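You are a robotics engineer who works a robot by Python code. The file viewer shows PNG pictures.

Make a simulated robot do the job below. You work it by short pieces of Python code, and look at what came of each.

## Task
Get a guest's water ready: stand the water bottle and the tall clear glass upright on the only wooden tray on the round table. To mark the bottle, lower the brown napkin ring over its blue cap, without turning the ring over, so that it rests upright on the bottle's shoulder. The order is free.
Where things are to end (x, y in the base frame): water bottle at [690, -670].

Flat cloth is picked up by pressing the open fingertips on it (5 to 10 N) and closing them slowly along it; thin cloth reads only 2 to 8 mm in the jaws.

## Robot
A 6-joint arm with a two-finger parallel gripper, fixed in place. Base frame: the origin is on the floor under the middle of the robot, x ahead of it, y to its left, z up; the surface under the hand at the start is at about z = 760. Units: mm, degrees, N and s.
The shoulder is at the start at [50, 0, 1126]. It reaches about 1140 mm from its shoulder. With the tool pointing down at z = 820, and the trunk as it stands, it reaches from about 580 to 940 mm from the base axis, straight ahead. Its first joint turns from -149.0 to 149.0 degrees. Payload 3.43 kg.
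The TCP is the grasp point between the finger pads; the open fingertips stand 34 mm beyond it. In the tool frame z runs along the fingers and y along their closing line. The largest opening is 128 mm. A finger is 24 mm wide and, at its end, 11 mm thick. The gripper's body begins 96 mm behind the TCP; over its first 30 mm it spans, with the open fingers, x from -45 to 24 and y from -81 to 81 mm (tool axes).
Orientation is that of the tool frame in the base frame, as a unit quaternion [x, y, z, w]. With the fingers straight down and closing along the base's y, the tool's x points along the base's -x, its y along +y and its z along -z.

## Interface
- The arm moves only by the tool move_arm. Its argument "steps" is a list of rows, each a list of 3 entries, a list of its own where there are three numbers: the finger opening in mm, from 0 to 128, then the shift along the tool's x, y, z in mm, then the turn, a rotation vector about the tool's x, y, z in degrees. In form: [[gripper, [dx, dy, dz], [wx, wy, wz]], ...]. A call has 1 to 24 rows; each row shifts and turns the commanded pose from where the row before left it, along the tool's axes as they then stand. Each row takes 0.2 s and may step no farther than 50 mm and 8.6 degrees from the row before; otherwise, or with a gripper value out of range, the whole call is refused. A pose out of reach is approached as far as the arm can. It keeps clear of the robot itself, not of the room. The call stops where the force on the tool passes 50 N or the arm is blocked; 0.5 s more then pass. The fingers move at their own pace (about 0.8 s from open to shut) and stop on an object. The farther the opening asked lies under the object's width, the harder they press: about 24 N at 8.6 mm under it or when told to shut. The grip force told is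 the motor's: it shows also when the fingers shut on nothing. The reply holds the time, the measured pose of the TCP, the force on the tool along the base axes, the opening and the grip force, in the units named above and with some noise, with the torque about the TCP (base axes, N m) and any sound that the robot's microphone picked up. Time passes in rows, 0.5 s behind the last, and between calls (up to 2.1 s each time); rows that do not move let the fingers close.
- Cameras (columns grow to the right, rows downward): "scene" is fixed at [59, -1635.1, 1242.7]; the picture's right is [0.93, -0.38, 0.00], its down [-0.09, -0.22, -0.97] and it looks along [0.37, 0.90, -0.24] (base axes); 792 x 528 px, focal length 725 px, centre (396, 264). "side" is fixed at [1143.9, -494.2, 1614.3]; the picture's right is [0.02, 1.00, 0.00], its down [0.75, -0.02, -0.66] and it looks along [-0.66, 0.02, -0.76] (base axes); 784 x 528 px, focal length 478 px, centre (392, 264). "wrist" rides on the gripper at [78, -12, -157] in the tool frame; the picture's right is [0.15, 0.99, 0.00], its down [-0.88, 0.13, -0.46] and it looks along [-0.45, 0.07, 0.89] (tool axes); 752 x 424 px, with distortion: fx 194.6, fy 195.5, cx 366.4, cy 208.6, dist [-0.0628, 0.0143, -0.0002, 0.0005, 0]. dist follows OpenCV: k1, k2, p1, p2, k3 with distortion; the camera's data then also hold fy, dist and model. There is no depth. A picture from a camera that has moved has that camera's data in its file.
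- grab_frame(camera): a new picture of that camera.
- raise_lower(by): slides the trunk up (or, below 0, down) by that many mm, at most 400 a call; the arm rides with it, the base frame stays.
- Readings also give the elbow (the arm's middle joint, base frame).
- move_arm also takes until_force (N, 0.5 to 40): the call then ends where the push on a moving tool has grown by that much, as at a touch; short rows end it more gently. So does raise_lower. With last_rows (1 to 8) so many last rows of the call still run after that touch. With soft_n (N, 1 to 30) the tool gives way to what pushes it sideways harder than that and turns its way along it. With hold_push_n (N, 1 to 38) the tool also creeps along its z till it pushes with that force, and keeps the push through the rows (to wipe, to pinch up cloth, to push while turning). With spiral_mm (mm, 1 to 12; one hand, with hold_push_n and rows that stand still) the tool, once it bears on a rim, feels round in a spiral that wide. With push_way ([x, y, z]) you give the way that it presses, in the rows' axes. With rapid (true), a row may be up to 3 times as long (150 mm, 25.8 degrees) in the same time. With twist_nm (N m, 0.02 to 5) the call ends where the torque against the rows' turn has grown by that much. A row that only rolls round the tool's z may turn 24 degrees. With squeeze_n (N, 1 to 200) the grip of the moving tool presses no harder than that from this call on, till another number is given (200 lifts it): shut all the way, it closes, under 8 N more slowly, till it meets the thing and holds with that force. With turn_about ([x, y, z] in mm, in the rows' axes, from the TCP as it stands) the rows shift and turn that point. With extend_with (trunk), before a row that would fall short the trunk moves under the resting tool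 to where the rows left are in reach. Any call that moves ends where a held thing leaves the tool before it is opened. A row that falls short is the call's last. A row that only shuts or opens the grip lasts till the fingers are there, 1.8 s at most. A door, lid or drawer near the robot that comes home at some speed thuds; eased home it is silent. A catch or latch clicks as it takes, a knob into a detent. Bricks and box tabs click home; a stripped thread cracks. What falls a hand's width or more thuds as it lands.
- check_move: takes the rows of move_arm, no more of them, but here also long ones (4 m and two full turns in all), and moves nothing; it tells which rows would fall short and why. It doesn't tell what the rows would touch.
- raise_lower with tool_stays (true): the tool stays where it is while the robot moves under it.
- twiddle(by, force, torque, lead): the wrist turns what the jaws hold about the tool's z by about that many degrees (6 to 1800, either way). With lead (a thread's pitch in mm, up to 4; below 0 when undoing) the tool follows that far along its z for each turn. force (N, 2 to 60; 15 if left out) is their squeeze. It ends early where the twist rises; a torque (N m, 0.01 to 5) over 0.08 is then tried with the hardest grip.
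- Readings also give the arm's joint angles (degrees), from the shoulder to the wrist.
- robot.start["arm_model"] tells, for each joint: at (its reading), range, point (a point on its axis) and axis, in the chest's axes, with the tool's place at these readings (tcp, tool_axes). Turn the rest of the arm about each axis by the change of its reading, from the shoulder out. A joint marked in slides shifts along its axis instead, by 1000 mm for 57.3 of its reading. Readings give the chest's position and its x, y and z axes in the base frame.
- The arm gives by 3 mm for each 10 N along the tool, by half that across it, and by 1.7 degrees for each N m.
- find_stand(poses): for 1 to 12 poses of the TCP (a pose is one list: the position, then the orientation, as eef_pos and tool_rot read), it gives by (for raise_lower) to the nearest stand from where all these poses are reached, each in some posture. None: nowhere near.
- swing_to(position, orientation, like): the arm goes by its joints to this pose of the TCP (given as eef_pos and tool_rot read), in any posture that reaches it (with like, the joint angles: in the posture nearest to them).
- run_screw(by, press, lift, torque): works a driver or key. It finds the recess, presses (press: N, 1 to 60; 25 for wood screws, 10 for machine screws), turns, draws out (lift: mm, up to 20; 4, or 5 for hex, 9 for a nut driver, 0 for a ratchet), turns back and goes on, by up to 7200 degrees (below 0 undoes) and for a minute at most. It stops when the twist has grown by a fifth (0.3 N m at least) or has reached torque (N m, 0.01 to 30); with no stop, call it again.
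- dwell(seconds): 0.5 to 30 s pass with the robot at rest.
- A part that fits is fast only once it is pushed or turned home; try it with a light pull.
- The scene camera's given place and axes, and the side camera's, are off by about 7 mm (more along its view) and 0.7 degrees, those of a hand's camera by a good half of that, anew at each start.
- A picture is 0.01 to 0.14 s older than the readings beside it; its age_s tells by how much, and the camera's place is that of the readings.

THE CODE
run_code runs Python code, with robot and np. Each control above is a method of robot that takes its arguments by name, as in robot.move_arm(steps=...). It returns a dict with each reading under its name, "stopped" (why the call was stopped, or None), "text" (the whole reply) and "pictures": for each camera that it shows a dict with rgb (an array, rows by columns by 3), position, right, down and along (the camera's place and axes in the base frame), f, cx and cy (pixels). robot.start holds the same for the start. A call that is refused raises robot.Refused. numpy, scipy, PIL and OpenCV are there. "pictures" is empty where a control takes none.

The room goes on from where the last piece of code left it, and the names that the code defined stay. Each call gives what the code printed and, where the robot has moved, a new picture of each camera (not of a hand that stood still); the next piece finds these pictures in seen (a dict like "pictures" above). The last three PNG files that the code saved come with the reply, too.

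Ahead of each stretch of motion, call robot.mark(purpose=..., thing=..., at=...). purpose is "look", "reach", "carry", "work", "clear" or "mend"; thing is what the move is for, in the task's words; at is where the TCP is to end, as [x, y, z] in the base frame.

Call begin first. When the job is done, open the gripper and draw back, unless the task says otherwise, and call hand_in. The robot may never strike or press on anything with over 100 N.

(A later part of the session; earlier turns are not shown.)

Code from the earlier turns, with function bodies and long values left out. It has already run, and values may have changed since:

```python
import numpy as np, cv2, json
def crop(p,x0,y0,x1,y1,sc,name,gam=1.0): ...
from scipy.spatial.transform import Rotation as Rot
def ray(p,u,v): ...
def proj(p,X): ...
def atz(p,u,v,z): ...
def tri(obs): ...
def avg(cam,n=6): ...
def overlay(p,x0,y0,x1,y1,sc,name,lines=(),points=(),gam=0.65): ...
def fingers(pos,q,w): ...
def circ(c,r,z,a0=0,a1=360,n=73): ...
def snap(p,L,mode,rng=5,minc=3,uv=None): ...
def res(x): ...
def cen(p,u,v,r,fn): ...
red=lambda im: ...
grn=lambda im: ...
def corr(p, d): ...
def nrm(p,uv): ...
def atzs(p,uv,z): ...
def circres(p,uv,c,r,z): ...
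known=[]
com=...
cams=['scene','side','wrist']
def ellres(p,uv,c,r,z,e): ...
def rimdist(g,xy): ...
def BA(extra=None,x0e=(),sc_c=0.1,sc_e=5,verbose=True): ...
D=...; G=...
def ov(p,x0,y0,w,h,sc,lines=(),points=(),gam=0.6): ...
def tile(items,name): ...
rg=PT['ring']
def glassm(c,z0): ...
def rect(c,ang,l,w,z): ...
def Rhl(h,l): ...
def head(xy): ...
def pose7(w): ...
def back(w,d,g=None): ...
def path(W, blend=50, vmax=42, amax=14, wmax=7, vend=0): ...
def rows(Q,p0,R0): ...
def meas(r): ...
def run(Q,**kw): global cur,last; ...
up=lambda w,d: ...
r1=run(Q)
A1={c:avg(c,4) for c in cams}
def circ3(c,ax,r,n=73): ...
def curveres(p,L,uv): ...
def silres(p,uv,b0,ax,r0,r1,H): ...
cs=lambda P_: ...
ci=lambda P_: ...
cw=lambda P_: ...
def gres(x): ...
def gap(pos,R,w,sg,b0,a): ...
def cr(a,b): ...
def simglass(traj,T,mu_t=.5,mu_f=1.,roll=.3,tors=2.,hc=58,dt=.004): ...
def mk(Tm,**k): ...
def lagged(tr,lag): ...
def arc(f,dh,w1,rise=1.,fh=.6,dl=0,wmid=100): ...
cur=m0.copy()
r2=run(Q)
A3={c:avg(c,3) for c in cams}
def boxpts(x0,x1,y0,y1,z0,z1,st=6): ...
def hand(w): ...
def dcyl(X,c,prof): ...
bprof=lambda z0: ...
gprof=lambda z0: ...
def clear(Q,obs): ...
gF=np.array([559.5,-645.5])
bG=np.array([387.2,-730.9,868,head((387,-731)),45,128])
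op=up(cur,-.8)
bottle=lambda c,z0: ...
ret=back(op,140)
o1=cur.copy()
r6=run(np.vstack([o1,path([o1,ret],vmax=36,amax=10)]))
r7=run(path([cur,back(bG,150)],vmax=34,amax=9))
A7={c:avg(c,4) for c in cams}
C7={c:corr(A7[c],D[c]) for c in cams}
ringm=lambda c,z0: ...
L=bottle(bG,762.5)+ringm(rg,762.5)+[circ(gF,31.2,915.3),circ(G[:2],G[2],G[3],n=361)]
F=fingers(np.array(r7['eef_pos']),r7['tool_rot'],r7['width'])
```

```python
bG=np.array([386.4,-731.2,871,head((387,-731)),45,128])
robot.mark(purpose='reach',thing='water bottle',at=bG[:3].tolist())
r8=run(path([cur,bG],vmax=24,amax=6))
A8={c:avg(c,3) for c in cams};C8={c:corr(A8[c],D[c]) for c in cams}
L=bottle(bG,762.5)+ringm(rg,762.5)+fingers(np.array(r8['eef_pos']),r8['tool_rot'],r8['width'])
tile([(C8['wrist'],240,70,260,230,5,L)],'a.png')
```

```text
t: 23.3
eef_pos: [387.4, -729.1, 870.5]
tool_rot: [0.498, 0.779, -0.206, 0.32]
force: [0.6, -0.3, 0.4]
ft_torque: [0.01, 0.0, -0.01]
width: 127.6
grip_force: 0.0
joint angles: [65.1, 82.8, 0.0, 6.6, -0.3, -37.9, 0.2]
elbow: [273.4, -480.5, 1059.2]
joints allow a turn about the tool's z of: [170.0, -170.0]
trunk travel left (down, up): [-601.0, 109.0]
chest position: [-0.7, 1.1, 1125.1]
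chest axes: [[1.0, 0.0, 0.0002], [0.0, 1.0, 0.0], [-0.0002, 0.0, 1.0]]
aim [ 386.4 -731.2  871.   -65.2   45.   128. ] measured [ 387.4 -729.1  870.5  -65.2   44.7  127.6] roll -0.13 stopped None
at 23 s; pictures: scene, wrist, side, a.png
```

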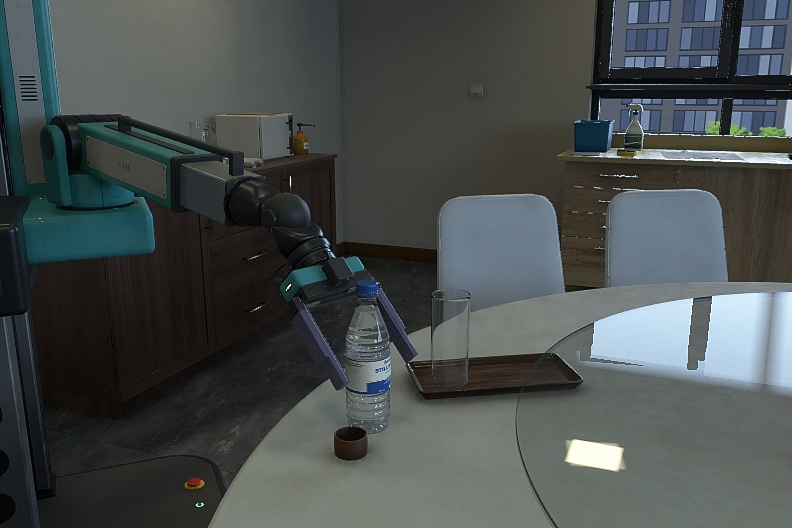

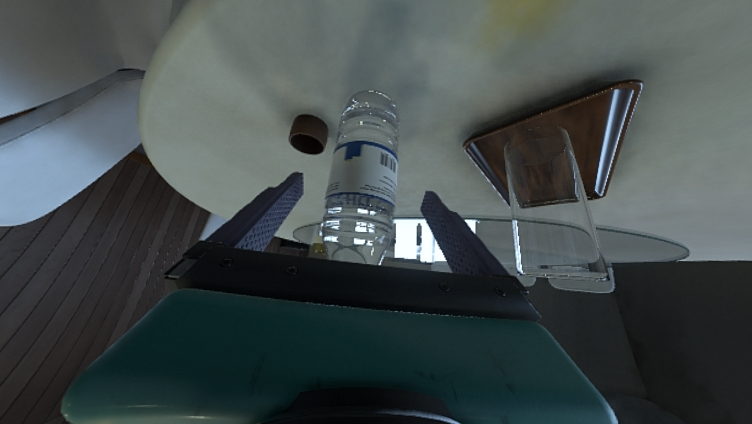

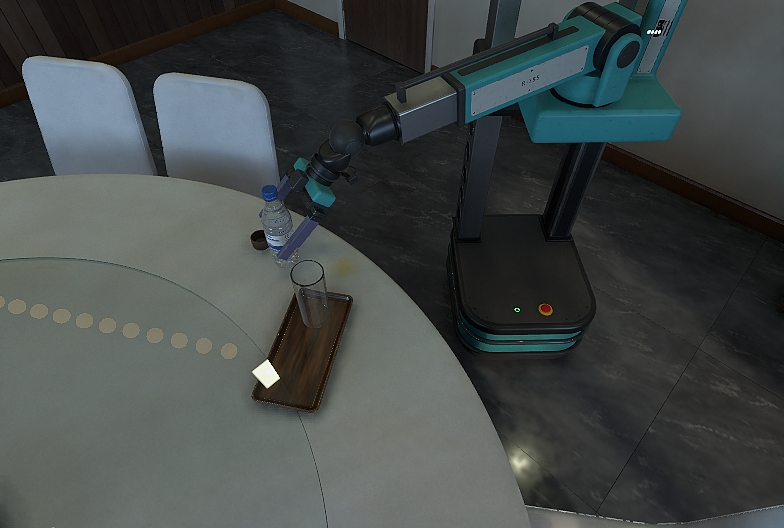

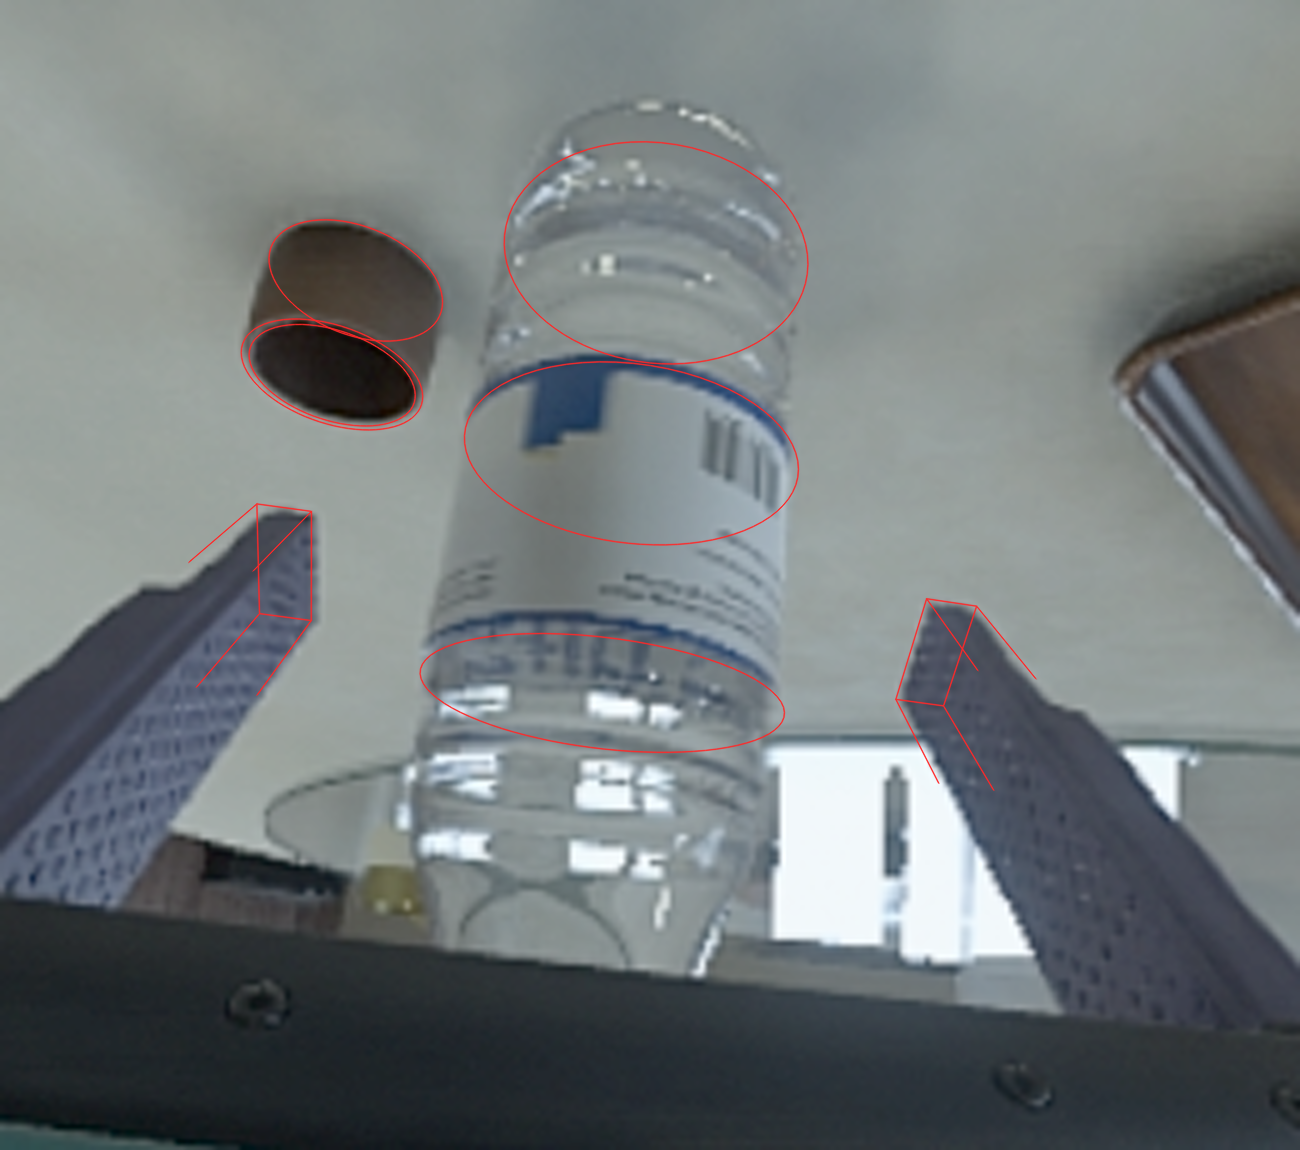

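```python
cl_=cur.copy();cl_[5]=0
r9=run(np.array([cl_]),squeeze_n=24)
bP=np.array([687.5,-665.5,877,-88,45,0])
hov=up(bP,85)
Qc=path([cur,up(cur,120),[560,-772,1000,-76,45,0],[672,-735,995,-85,45,0],hov],blend=[70,60,50],vmax=32,amax=7);print(len(Qc))
for q in Qc:
    X=q[:3]+hand(64)@Rhl(q[3],q[4]).T;zb=q[2]-108.5
    B=np.vstack([circ(q,32.5,zb+h_,n=36) for h_ in range(0,130,10)])
    print(q.round(0),'hand-glass',round(dcyl(X,gF,gprof(768.5))),'bottle-glass',round(dcyl(B,gF,gprof(768.5))),'bottle-turntable',round(dcyl(B,G,[(816,G[2]),(827,G[2])])),'ring',round(dcyl(B,rg,[(762,22),(791,22)])))
print(robot.check_move(steps=rows(np.vstack([Qc,bP]),cur[:3],Rhl(cur[3],cur[4])))['text'])
```

```text
t: 24.9
eef_pos: [387.3, -729.4, 870.2]
tool_rot: [0.497, 0.779, -0.207, 0.322]
force: [-1.0, -2.1, 0.1]
mean force: [-0.24, -0.62, 0.56]
ft_torque: [-0.07, 0.04, -0.01]
width: 62.9
grip_force: 24.3
joint angles: [65.1, 82.7, 0.0, 6.6, -0.4, -37.6, 0.3]
elbow: [273.6, -483.7, 1059.3]
joints allow a turn about the tool's z of: [170.0, -170.0]
trunk travel left (down, up): [-601.0, 109.0]
chest position: [-0.8, 1.0, 1125.1]
chest axes: [[1.0, 0.0, 0.0002], [0.0, 1.0, 0.0001], [-0.0002, -0.0001, 1.0]]
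aim [ 386.4 -731.2  871.   -65.2   45.     0. ] measured [ 387.3 -729.4  870.2  -65.1   45.    62.9] roll -0.14 stopped None
19
[ 386. -731.  875.  -65.   45.    0.] hand-glass 100 bottle-glass 130 bottle-turntable 179 ring 27
[ 386. -731.  886.  -65.   45.    0.] hand-glass 104 bottle-glass 130 bottle-turntable 179 ring 27
[ 386. -731.  903.  -65.   45.    0.] hand-glass 112 bottle-glass 129 bottle-turntable 179 ring 28
[ 387. -731.  928.  -65.   45.    0.] hand-glass 113 bottle-glass 129 bottle-turntable 179 ring 39
[ 393. -733.  957.  -66.   45.    0.] hand-glass 114 bottle-glass 124 bottle-turntable 175 ring 65
[ 412. -737.  982.  -67.   45.    0.] hand-glass 109 bottle-glass 110 bottle-turntable 162 ring 92
[ 440. -744.  993.  -69.   45.    0.] hand-glass 101 bottle-glass 91 bottle-turntable 141 ring 112
[ 471. -751.  995.  -70.   45.    0.] hand-glass 95 bottle-glass 74 bottle-turntable 117 ring 129
[ 501. -758.  997.  -72.   45.    0.] hand-glass 94 bottle-glass 63 bottle-turntable 95 ring 150
[ 532. -763.  998.  -74.   45.    0.] hand-glass 99 bottle-glass 57 bottle-turntable 77 ring 174
[ 564. -764.  999.  -77.   45.    0.] hand-glass 105 bottle-glass 54 bottle-turntable 67 ring 201
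[ 595. -759.  998.  -79.   45.    0.] hand-glass 107 bottle-glass 55 bottle-turntable 63 ring 228
[ 625. -750.  997.  -81.   45.    0.] hand-glass 102 bottle-glass 60 bottle-turntable 62 ring 257
[ 653. -736.  993.  -84.   45.    0.] hand-glass 95 bottle-glass 66 bottle-turntable 58 ring 283
[ 673. -715.  985.  -86.   45.    0.] hand-glass 85 bottle-glass 69 bottle-turntable 49 ring 303
[ 681. -694.  976.  -87.   45.    0.] hand-glass 75 bottle-glass 67 bottle-turntable 40 ring 314
[ 685. -679.  968.  -87.   45.    0.] hand-glass 67 bottle-glass 65 bottle-turntable 33 ring 320
[ 687. -669.  964.  -88.   45.    0.] hand-glass 64 bottle-glass 66 bottle-turntable 30 ring 324
[ 688. -666.  962.  -88.   45.    0.] hand-glass 63 bottle-glass 66 bottle-turntable 29 ring 326
every row is in reach
at 25 s; pictures: scene, wrist, side
```

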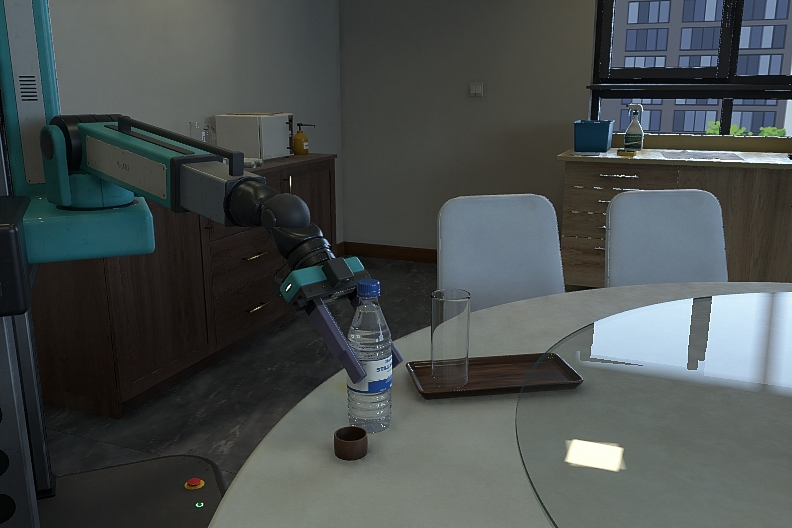

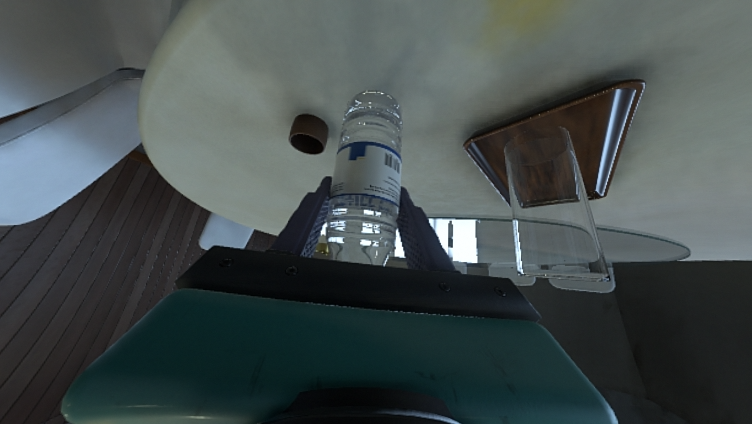

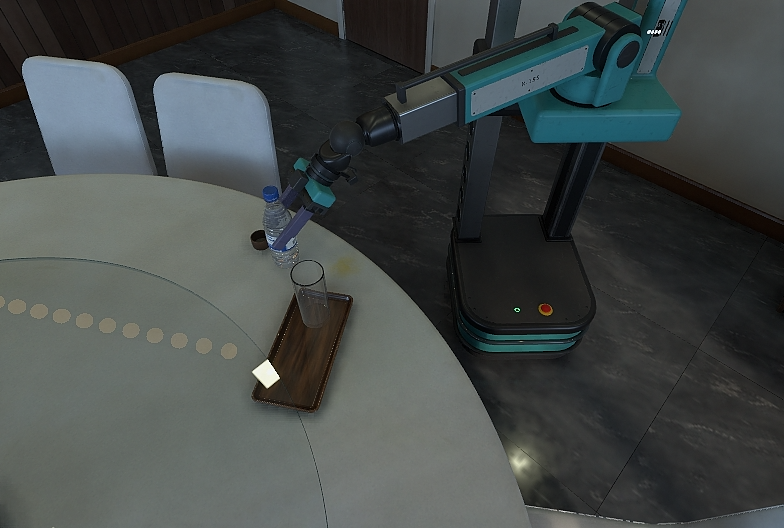

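```python
A9={c:avg(c,2) for c in cams}
robot.mark(purpose='carry',thing='water bottle',at=bP[:3].tolist())
r10=run(Qc)
A10={c:avg(c,4) for c in cams};C10={c:corr(A10[c],D[c]) for c in cams}
m10,_=meas(r10);bc10=m10[:2]+[0,-1.5]
L=bottle(bc10,m10[2]-107.7)+[circ(G[:2],G[2],G[3],n=721),circ(bc10,32,G[3])]
tile([(C10['scene'],470,195,110,190,5,L),(C10['side'],240,260,110,150,6,L)],'a.png')
tile([(C10['wrist'],200,40,340,230,4,L)],'b.png')
```

```text
t: 29.4
eef_pos: [687.5, -665.9, 962.5]
tool_rot: [0.644, 0.663, -0.265, 0.274]
force: [-0.1, -0.1, -5.6]
ft_torque: [0.03, 0.0, 0.01]
width: 62.9
grip_force: 23.9
joint angles: [37.9, 90.7, 0.0, 16.1, -37.2, -63.7, 59.1]
elbow: [604.4, -427.7, 1133.4]
joints allow a turn about the tool's z of: [110.0, -230.0]
trunk travel left (down, up): [-601.0, 109.0]
chest position: [-0.2, 0.8, 1125.1]
chest axes: [[1.0, 0.0, -0.0003], [0.0, 1.0, 0.0003], [0.0003, -0.0003, 1.0]]
aim [ 687.5 -665.5  962.   -88.    45.     0. ] measured [ 687.5 -665.9  962.5  -88.3   44.8   62.9] roll 0.09 stopped None
at 29 s; pictures: scene, wrist, side, a.png, b.png
```

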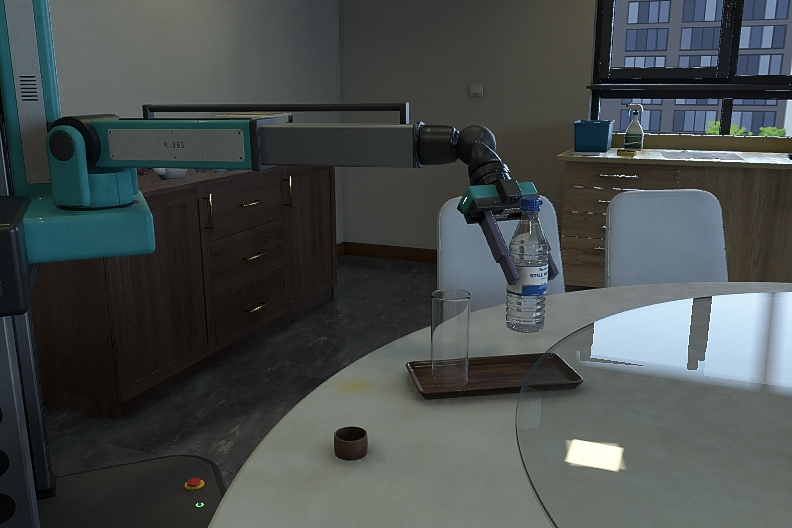

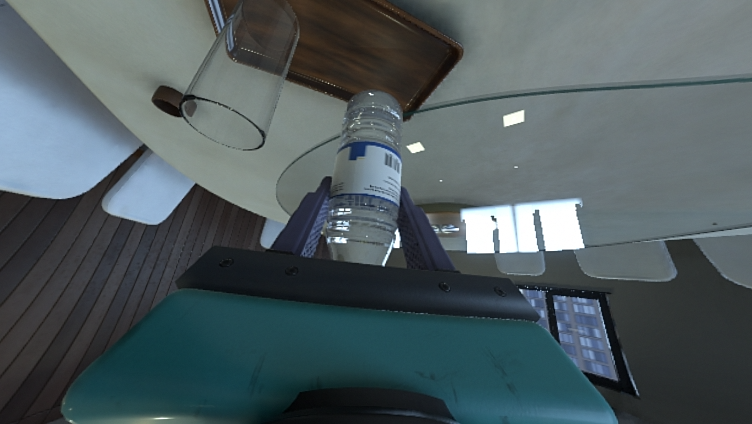

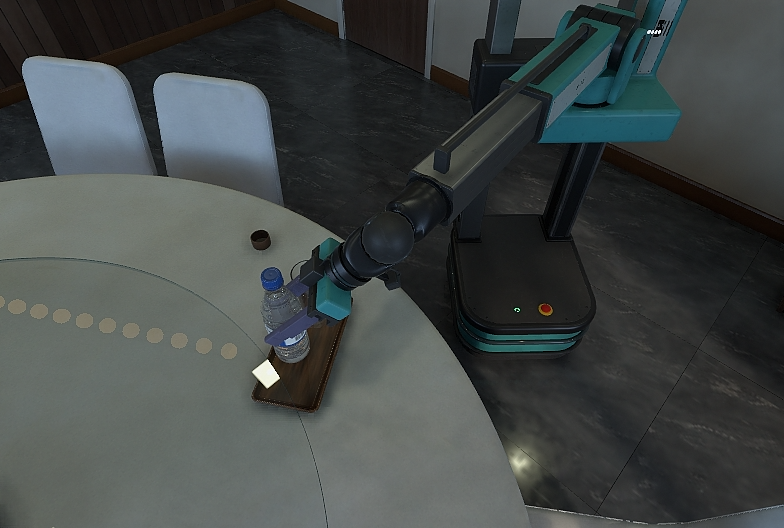

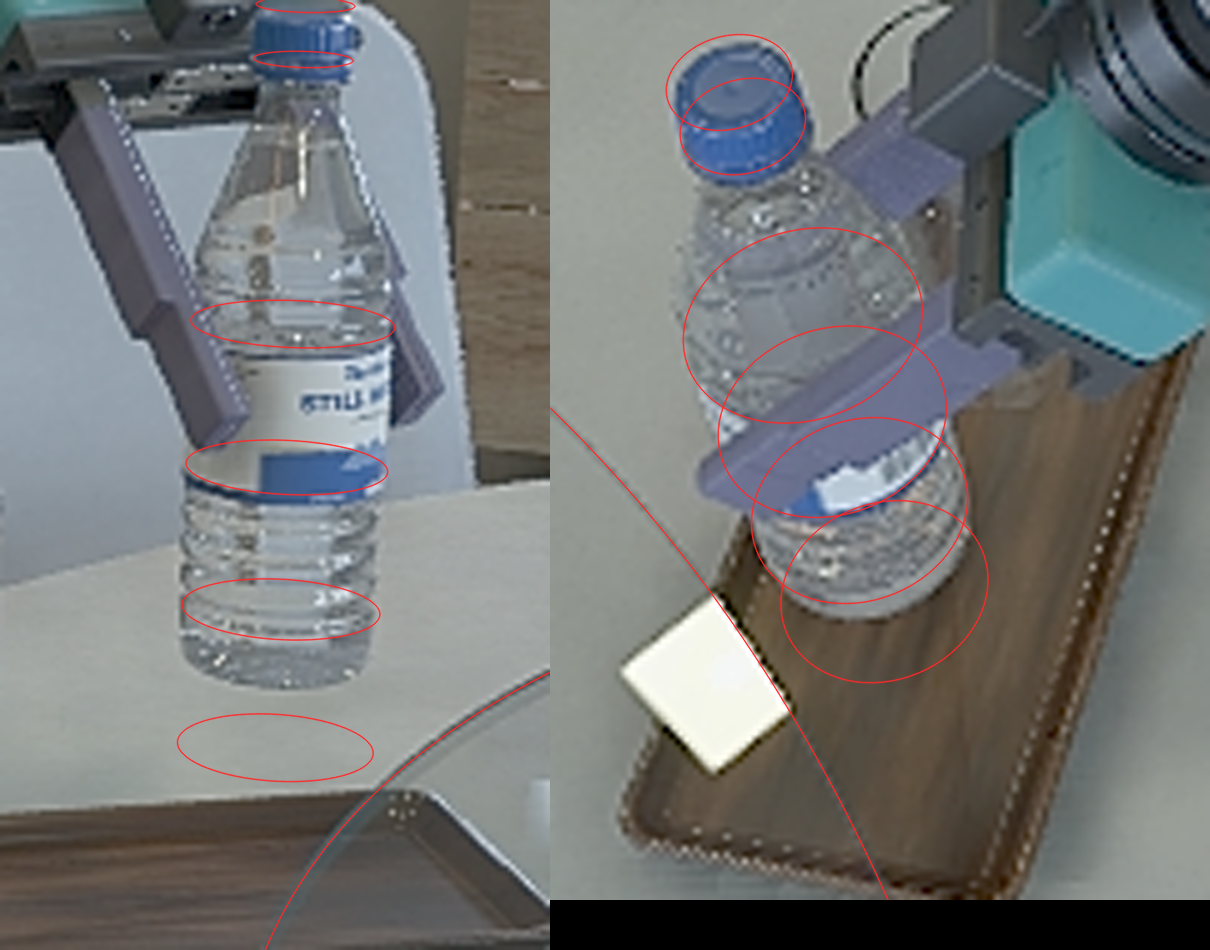

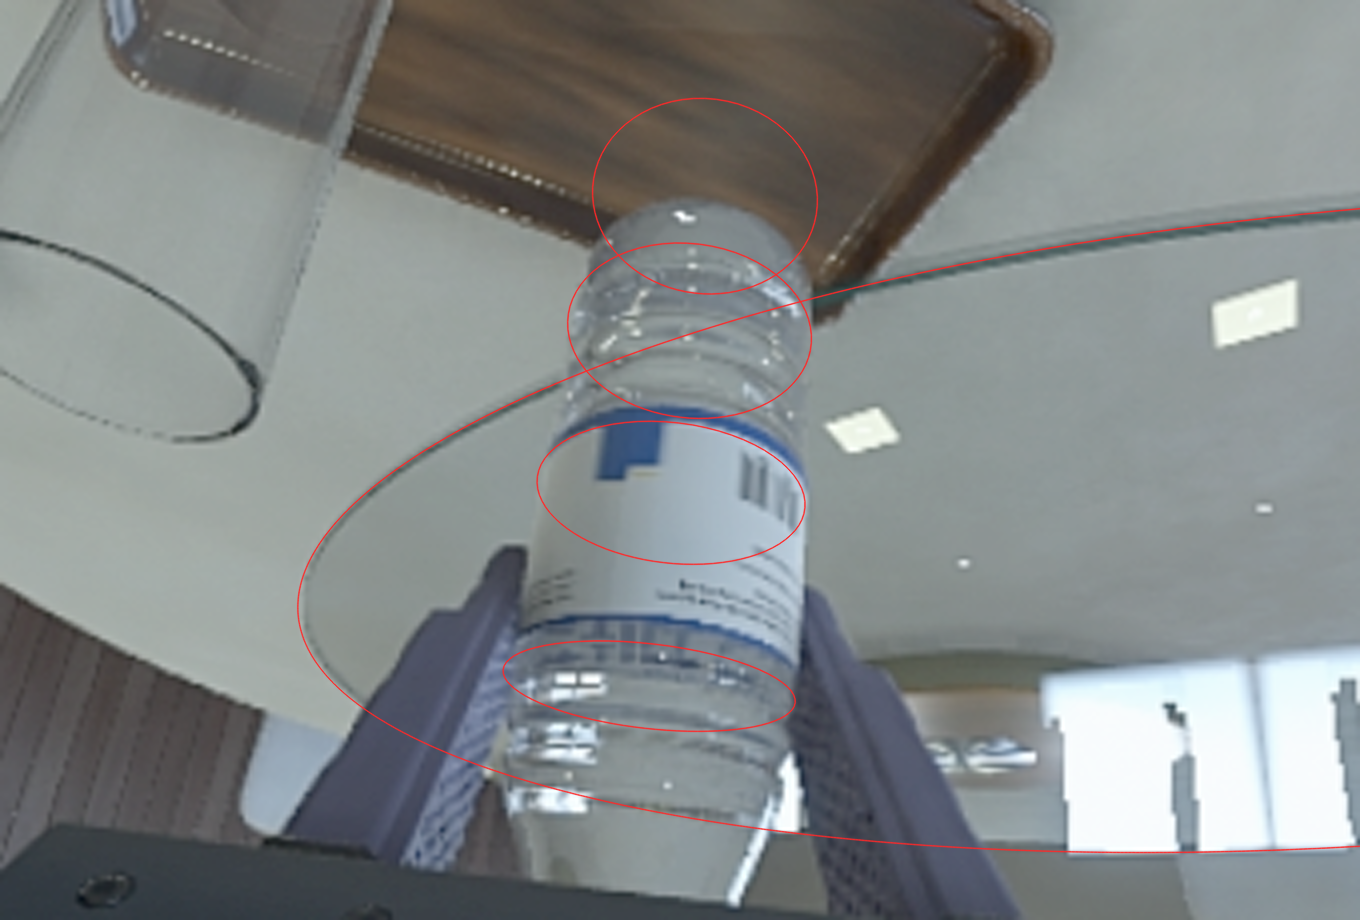

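```python
Q=np.array([up(cur,-d) for d in list(range(5,81,5))+[82.5,84.5,86.5,88.5,90.5,92.5]])
r11=run(Q,until_force=4)
```

```text
t: 34.1
eef_pos: [687.1, -665.4, 876.8]
tool_rot: [0.643, 0.664, -0.265, 0.275]
force: [0.0, 1.2, -2.6]
ft_torque: [0.02, -0.01, 0.0]
width: 62.9
grip_force: 23.9
joint angles: [37.9, 84.7, 0.0, 16.3, -39.2, -59.0, 63.4]
elbow: [604.1, -431.1, 1060.4]
joints allow a turn about the tool's z of: [110.0, -230.0]
trunk travel left (down, up): [-601.0, 109.0]
chest position: [-0.5, 1.0, 1125.0]
chest axes: [[1.0, 0.0, 0.0], [0.0, 1.0, 0.0001], [0.0, -0.0001, 1.0]]
stopped in row 21: the force on the tool changed by as much as was asked; the commanded pose now lies on the row's line, as far along as the tool got
aim [ 687.5 -665.5  869.5  -88.    45.     0. ] measured [ 687.1 -665.4  876.8  -88.1   44.9   62.9] roll 0.1 stopped stopped in row 21: the force on the tool changed by as much as was asked; the commanded pose now lies on the row's line, as far along as the tool got
at 34 s; pictures: scene, wrist, side
```

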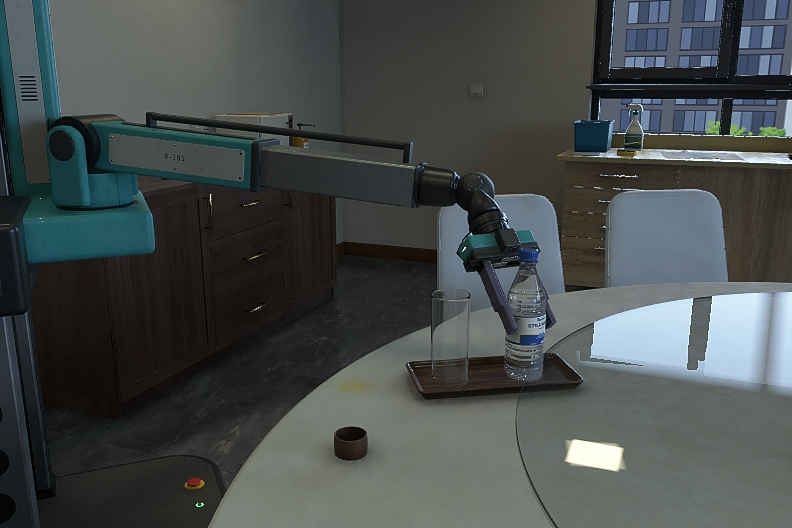

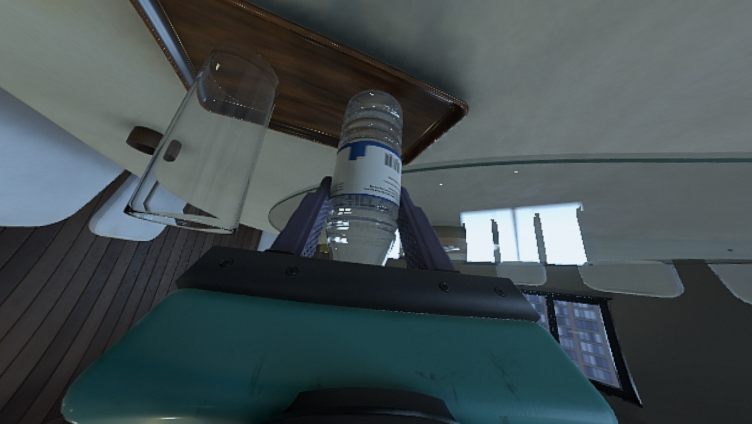

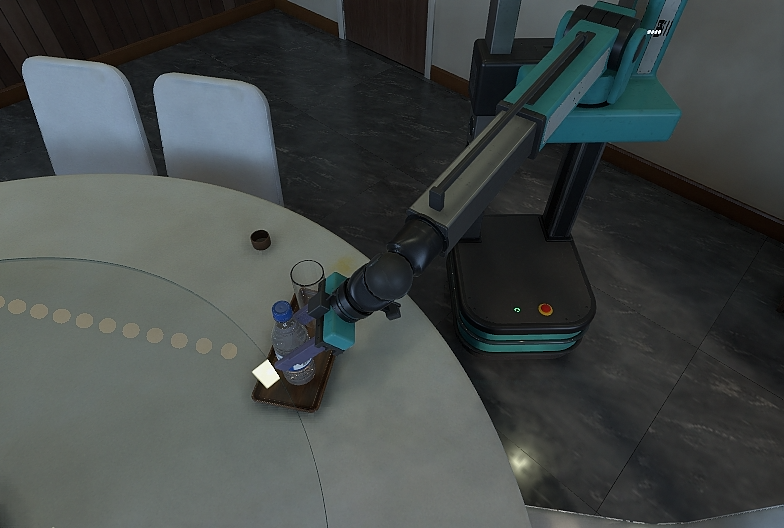

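```python
A11={c:avg(c,3) for c in cams}
cur[:3]=[687.5,-665.5,876.5]
o1=cur.copy();o1[5]=102
ret=back(o1,120);ret[2]+=22
rG=back([337,-796.3,775.5,head((337,-796)),15,102],25.5);print(rG)
Qa=path([o1,ret],vmax=26,amax=7)
Qb=path([ret,[590,-570,1015,-84,38,102],[440,-660,985,-76,24,102],back(rG,75)],blend=[60,90],vmax=42,amax=9)
bF=np.array([687.5,-666.5])
clear(np.vstack([Qa,Qb]),{'glass':(gF,gprof(768.5)),'bottle':(bF,bprof(768.5))});print(len(Qa),len(Qb))
print(robot.check_move(steps=rows(np.vstack([ret,Qb,rG]),cur[:3],Rhl(cur[3],cur[4])))['text'])
```

```text
[ 334.76145234 -790.09134516  800.13110857  -70.1730912    15.          102.        ]
[ 687. -663.  879.  -88.   45.  102.] {'glass': 28, 'bottle': 18} zmin 846.9
[ 687. -657.  888.  -88.   45.  102.] {'glass': 28, 'bottle': 18} zmin 855.1
[ 687. -646.  901.  -88.   45.  102.] {'glass': 28, 'bottle': 19} zmin 868.7
[ 686. -631.  920.  -88.   45.  102.] {'glass': 32, 'bottle': 19} zmin 887.4
[ 686. -615.  940.  -88.   45.  102.] {'glass': 34, 'bottle': 28} zmin 907.4
[ 685. -600.  959.  -88.   45.  102.] {'glass': 40, 'bottle': 39} zmin 926.1
[ 685. -590.  972.  -88.   45.  102.] {'glass': 49, 'bottle': 50} zmin 939.7
[ 685. -583.  980.  -88.   45.  102.] {'glass': 57, 'bottle': 56} zmin 947.9
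[ 685. -581.  983.  -88.   45.  102.] {'glass': 59, 'bottle': 58} zmin 950.8
[ 680. -580.  985.  -88.   45.  102.] {'glass': 58, 'bottle': 55} zmin 952.3
[ 667. -579.  989.  -87.   44.  102.] {'glass': 54, 'bottle': 50} zmin 956.2
[ 647. -576.  996.  -86.   42.  102.] {'glass': 54, 'bottle': 46} zmin 962.7
[ 618. -576. 1004.  -85.   40.  102.] {'glass': 58, 'bottle': 49} zmin 970.1
[ 580. -582. 1008.  -83.   37.  102.] {'glass': 63, 'bottle': 58} zmin 973.9
[ 543. -598. 1006.  -81.   34.  102.] {'glass': 61, 'bottle': 76} zmin 970.6
[ 509. -619.  999.  -80.   30.  102.] {'glass': 48, 'bottle': 101} zmin 963.2
[ 475. -640.  989.  -78.   27.  102.] {'glass': 38, 'bottle': 127} zmin 953.2
[ 444. -663.  975.  -76.   25.  102.] {'glass': 33, 'bottle': 152} zmin 939.1
[ 416. -686.  957.  -75.   22.  102.] {'glass': 56, 'bottle': 177} zmin 921.0
[ 391. -709.  935.  -73.   20.  102.] {'glass': 84, 'bottle': 203} zmin 899.4
[ 369. -731.  913.  -72.   18.  102.] {'glass': 109, 'bottle': 226} zmin 877.2
[ 351. -749.  896.  -71.   17.  102.] {'glass': 131, 'bottle': 245} zmin 859.7
[ 339. -761.  883.  -71.   16.  102.] {'glass': 145, 'bottle': 260} zmin 847.1
[ 331. -769.  875.  -70.   15.  102.] {'glass': 152, 'bottle': 268} zmin 839.4
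[ 328. -772.  873.  -70.   15.  102.] {'glass': 154, 'bottle': 271} zmin 836.6
9 16
every row is in reach
at 34 s; pictures: scene, wrist, side
```

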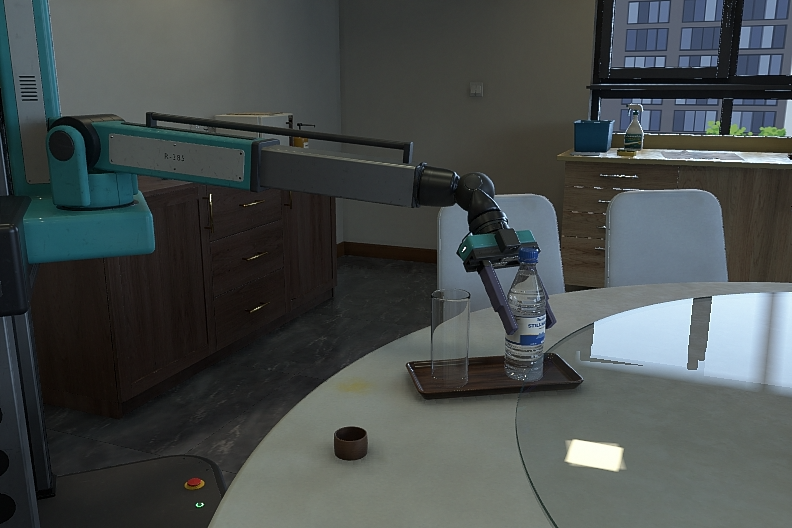

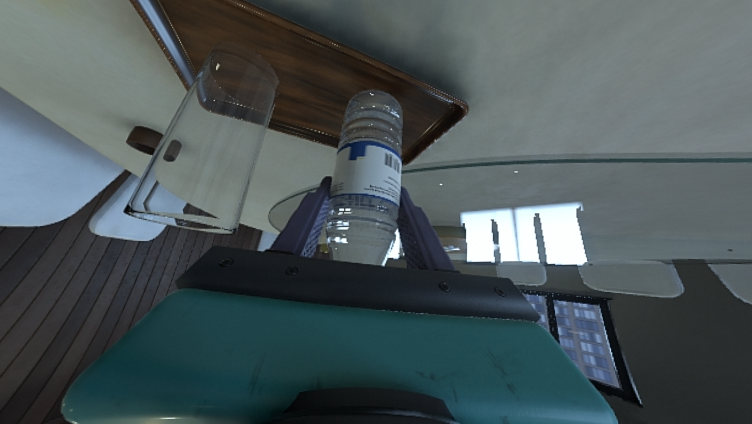

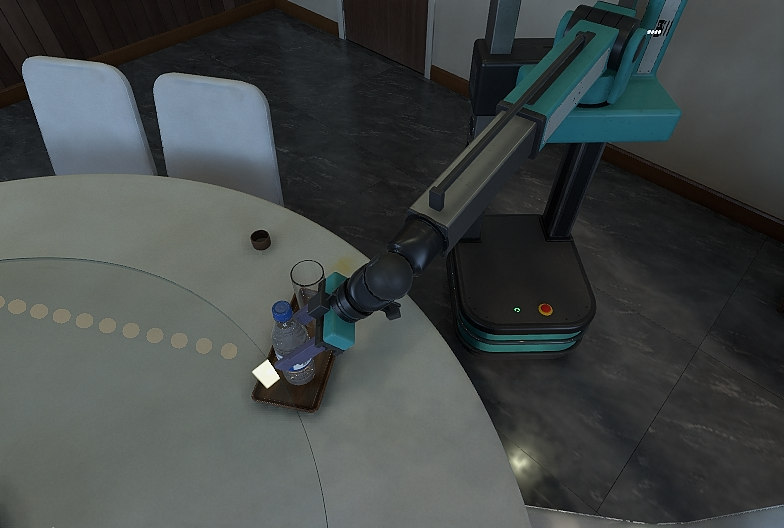

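```python
robot.mark(purpose='clear',thing='water bottle',at=ret[:3].round(1).tolist())
r12=run(np.vstack([o1,Qa]))
assert not r12['stopped']
A12={c:avg(c,4) for c in cams}
dsc=np.abs(A12['scene']['rgb'][350:385,500:548].astype(int)-A11['scene']['rgb'][350:385,500:548]).mean();print('bottle foot change',dsc)
assert dsc<14
Qb=path([ret,[590,-565,1020,-84,38,102],[420,-655,1005,-76,24,102],back(rG,75)],blend=[60,80],vmax=40,amax=9)
robot.mark(purpose='reach',thing='brown napkin ring',at=rG[:3].round(1).tolist())
r13=run(Qb)
A13={c:avg(c,4) for c in cams};C13={c:corr(A13[c],D[c]) for c in cams}
L=ringm(rg,762.5)+fingers(np.array(r13['eef_pos']),r13['tool_rot'],r13['width'])
tile([(C13['wrist'],290,130,150,100,8,L)],'a.png')
tile([(C13['scene'],280,340,130,130,6,L),(C13['side'],215,175,90,90,8,L)],'b.png')
```

```text
t: 37.0
eef_pos: [685.6, -580.4, 987.2]
tool_rot: [0.644, 0.663, -0.265, 0.274]
force: [0.8, 0.2, 0.1]
ft_torque: [-0.02, -0.01, -0.02]
width: 101.9
grip_force: 0.0
joint angles: [32.9, 92.6, 0.0, 13.3, -38.6, -68.3, 62.2]
elbow: [596.5, -353.4, 1155.6]
joints allow a turn about the tool's z of: [110.0, -230.0]
trunk travel left (down, up): [-601.0, 109.0]
chest position: [-0.6, 1.1, 1125.1]
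chest axes: [[1.0, 0.0, 0.0001], [0.0, 1.0, 0.0], [-0.0001, 0.0, 1.0]]
aim [ 684.5 -580.7  983.4  -88.    45.   102. ] measured [ 685.6 -580.4  987.2  -88.3   44.8  101.9] roll 0.09 stopped None
bottle foot change 4.437896825396826
t: 40.8
eef_pos: [328.4, -772.4, 872.4]
tool_rot: [0.571, 0.81, -0.076, 0.106]
force: [-0.1, 0.3, 0.3]
ft_torque: [0.02, 0.02, 0.01]
width: 101.9
grip_force: 0.1
joint angles: [70.2, 88.8, 0.0, 13.6, -0.1, -73.9, 0.1]
elbow: [273.7, -617.0, 1113.9]
joints allow a turn about the tool's z of: [170.0, -170.0]
trunk travel left (down, up): [-601.0, 109.0]
chest position: [-0.6, 1.0, 1125.1]
chest axes: [[1.0, 0.0, 0.0001], [0.0, 1.0, 0.0001], [-0.0001, -0.0001, 1.0]]
aim [ 328.2 -771.8  872.6  -70.2   15.   102. ] measured [ 328.4 -772.4  872.4  -70.4   15.   101.9] roll -0.12 stopped None
at 41 s; pictures: scene, wrist, side, a.png, b.png
```

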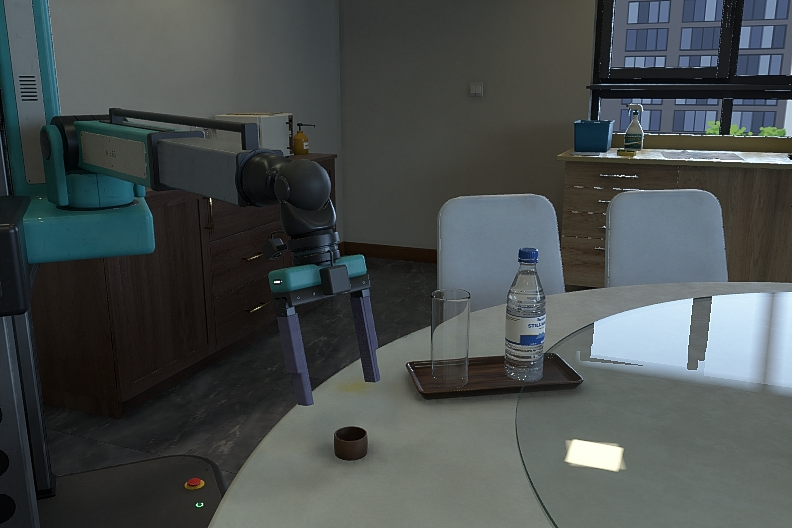

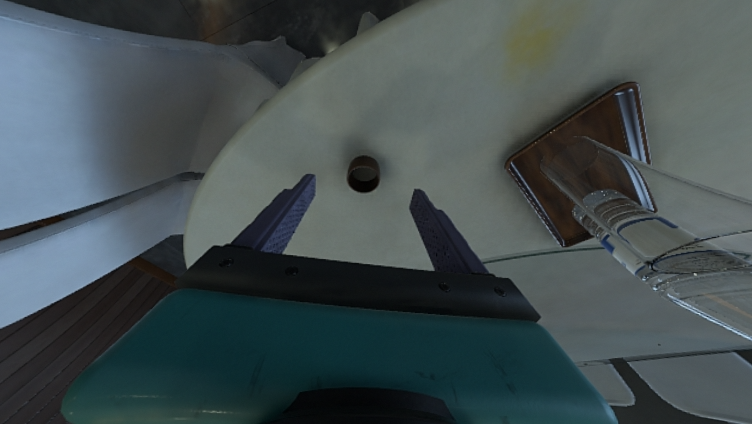

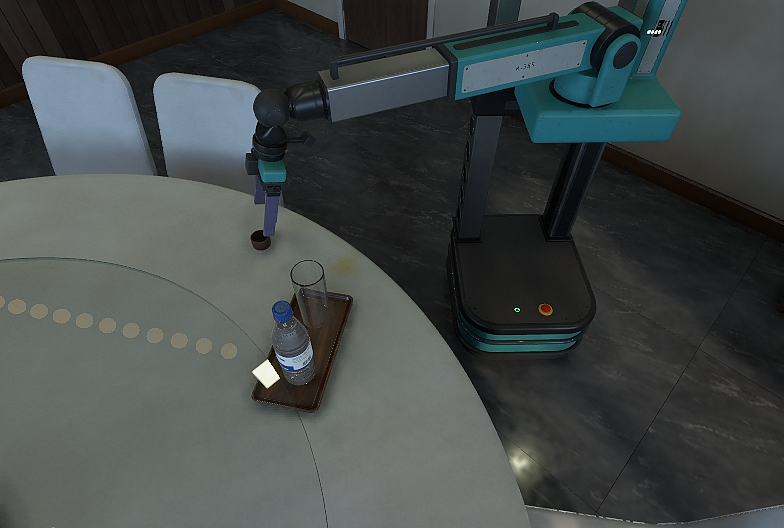

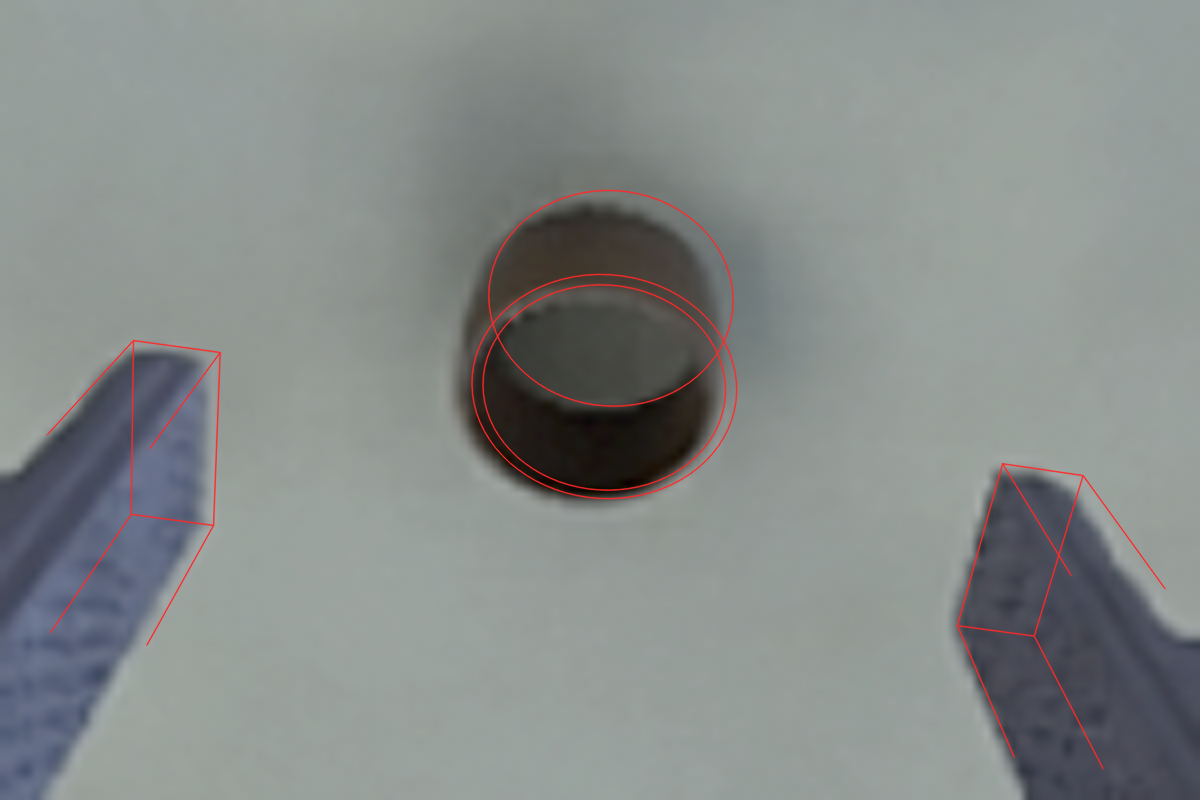

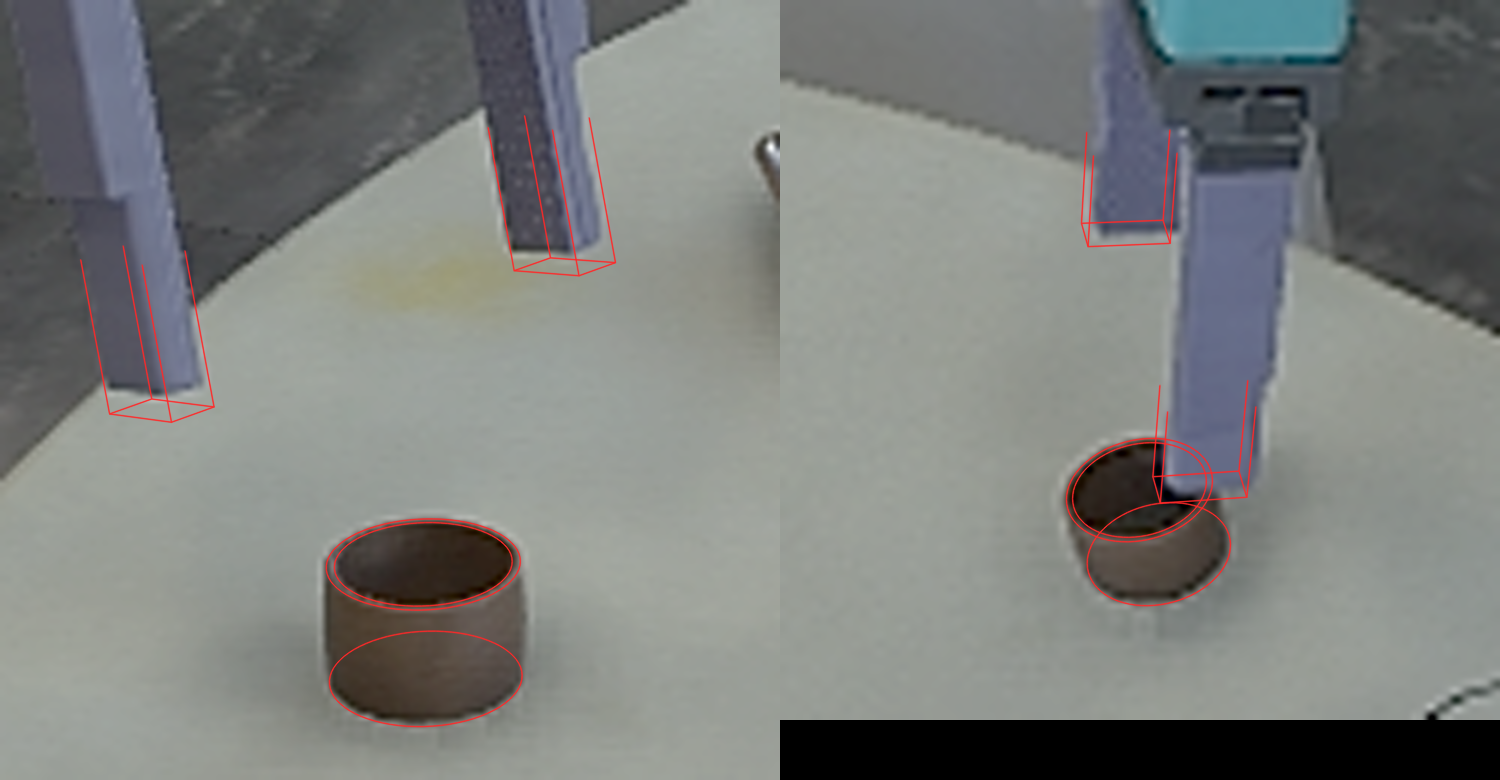

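```python
def tipX(r,sg): return np.array(r['eef_pos'])+Rot.from_quat(r['tool_rot']).apply([0,sg*(r['width']/2+5.5),34])
D_old=dict(D);known=known[:6]
for A_,r_,c,sg,d in [(A1,r1,'scene',-1,(-.5,-1.2)),(A1,r1,'side',1,(0,-1.8)),(A3,r2,'scene',-1,(-1,-.6)),(A3,r2,'side',1,(.3,-1.4)),(A7,r7,'scene',-1,(.7,-2.4)),(A7,r7,'side',1,(.9,-.2)),(A13,r13,'scene',-1,(-1,-4)),(A13,r13,'scene',1,(-1.2,-3.3)),(A13,r13,'side',-1,(1.1,-1.1)),(A13,r13,'side',1,(1,-1))]:
    X=tipX(r_,sg);known.append((c,A_[c],X,proj(corr(A_[c],D_old[c]),X)[0]+d))
com['ring']=com['ring'][:2]+[('wrist',A7['wrist'],(290+229/6,85+286/6)),('wrist',A8['wrist'],(240+332/5,70+373/5)),('wrist',A13['wrist'],(290+588/8,130+396/8))]
D,G,PT,_=BA(sc_c=50,sc_e=0.01,verbose=False)
C13={c:corr(A13[c],D[c]) for c in cams};rg=PT['ring']
L=ringm(rg,rg[2]-28)+fingers(np.array(r13['eef_pos']),r13['tool_rot'],r13['width'])
tile([(C13['wrist'],290,130,150,100,8,L)],'a.png')
tile([(C13['scene'],280,340,130,130,6,L),(C13['side'],215,175,90,90,8,L)],'b.png')
```

```text
cost 14.765588276743998 855
scene [ -0.03  -0.04   0.09   3.49   0.5  -10.13] [0.09 0.09 0.08 1.79 1.95 2.01]
side [-0.36 -0.33 -0.13 -0.15 -2.48 -0.35] [0.09 0.09 0.08 1.29 1.34 1.34]
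wrist [-0.27  0.12 -0.18  2.21 -0.92  0.68] [0.1  0.1  0.1  0.58 0.59 0.97]
table [ 1118.8 -1266.6   692.4   819.5  1046.3   756.7   -21.6   -40.2    -0.     -0. ] [5.  4.8 6.3 1.1 5.2 1.2 5.8 5.8 0.  0. ]
led [204.2 -52.4 271.5] [1.8 2.1 2.6] [[0.0, -0.0], [-0.0, 0.1], [0.0, -0.1]]
est [204.6  44.6 279. ] [2.3 3.2 3.6] [[0.2, 0.2], [0.0, -0.5], [0.1, 0.3]]
cap [ 386.5 -733.9  975.2] [0.7 0.9 0.6] [[-0.1, -0.1], [-0.1, 0.2]]
ring [ 336.7 -800.6  787. ] [0.4 0.6 0.5] [[-0.1, 0.0], [-0.2, 0.1], [-0.3, -0.2], [-0.1, 0.0], [0.4, 0.1]]
glass [ 866.9 -447.2  907.8] [0.6 0.7 0.9] [[-0.1, 0.1], [-0.0, -0.0], [-0.1, 0.3]]
known [('scene', [0.5, -0.7]), ('scene', [-0.2, -0.1]), ('side', [0.4, -0.4]), ('side', [0.1, -0.2]), ('wrist', [0.4, -0.3]), ('wrist', [-0.3, -0.1]), ('scene', [-0.4, 0.3]), ('side', [-0.2, 0.2]), ('scene', [0.2, -0.4]), ('side', [-0.2, 0.0]), ('scene', [-0.4, -0.1]), ('side', [0.0, -0.3]), ('scene', [0.7, 0.3]), ('scene', [0.5, 0.4]), ('side', [0.2, 0.4]), ('side', [0.2, 0.2])]
goal to turntable rim (np.float64(42.3), array([-0.58,  0.81]))
at 41 s; pictures: a.png, b.png
```

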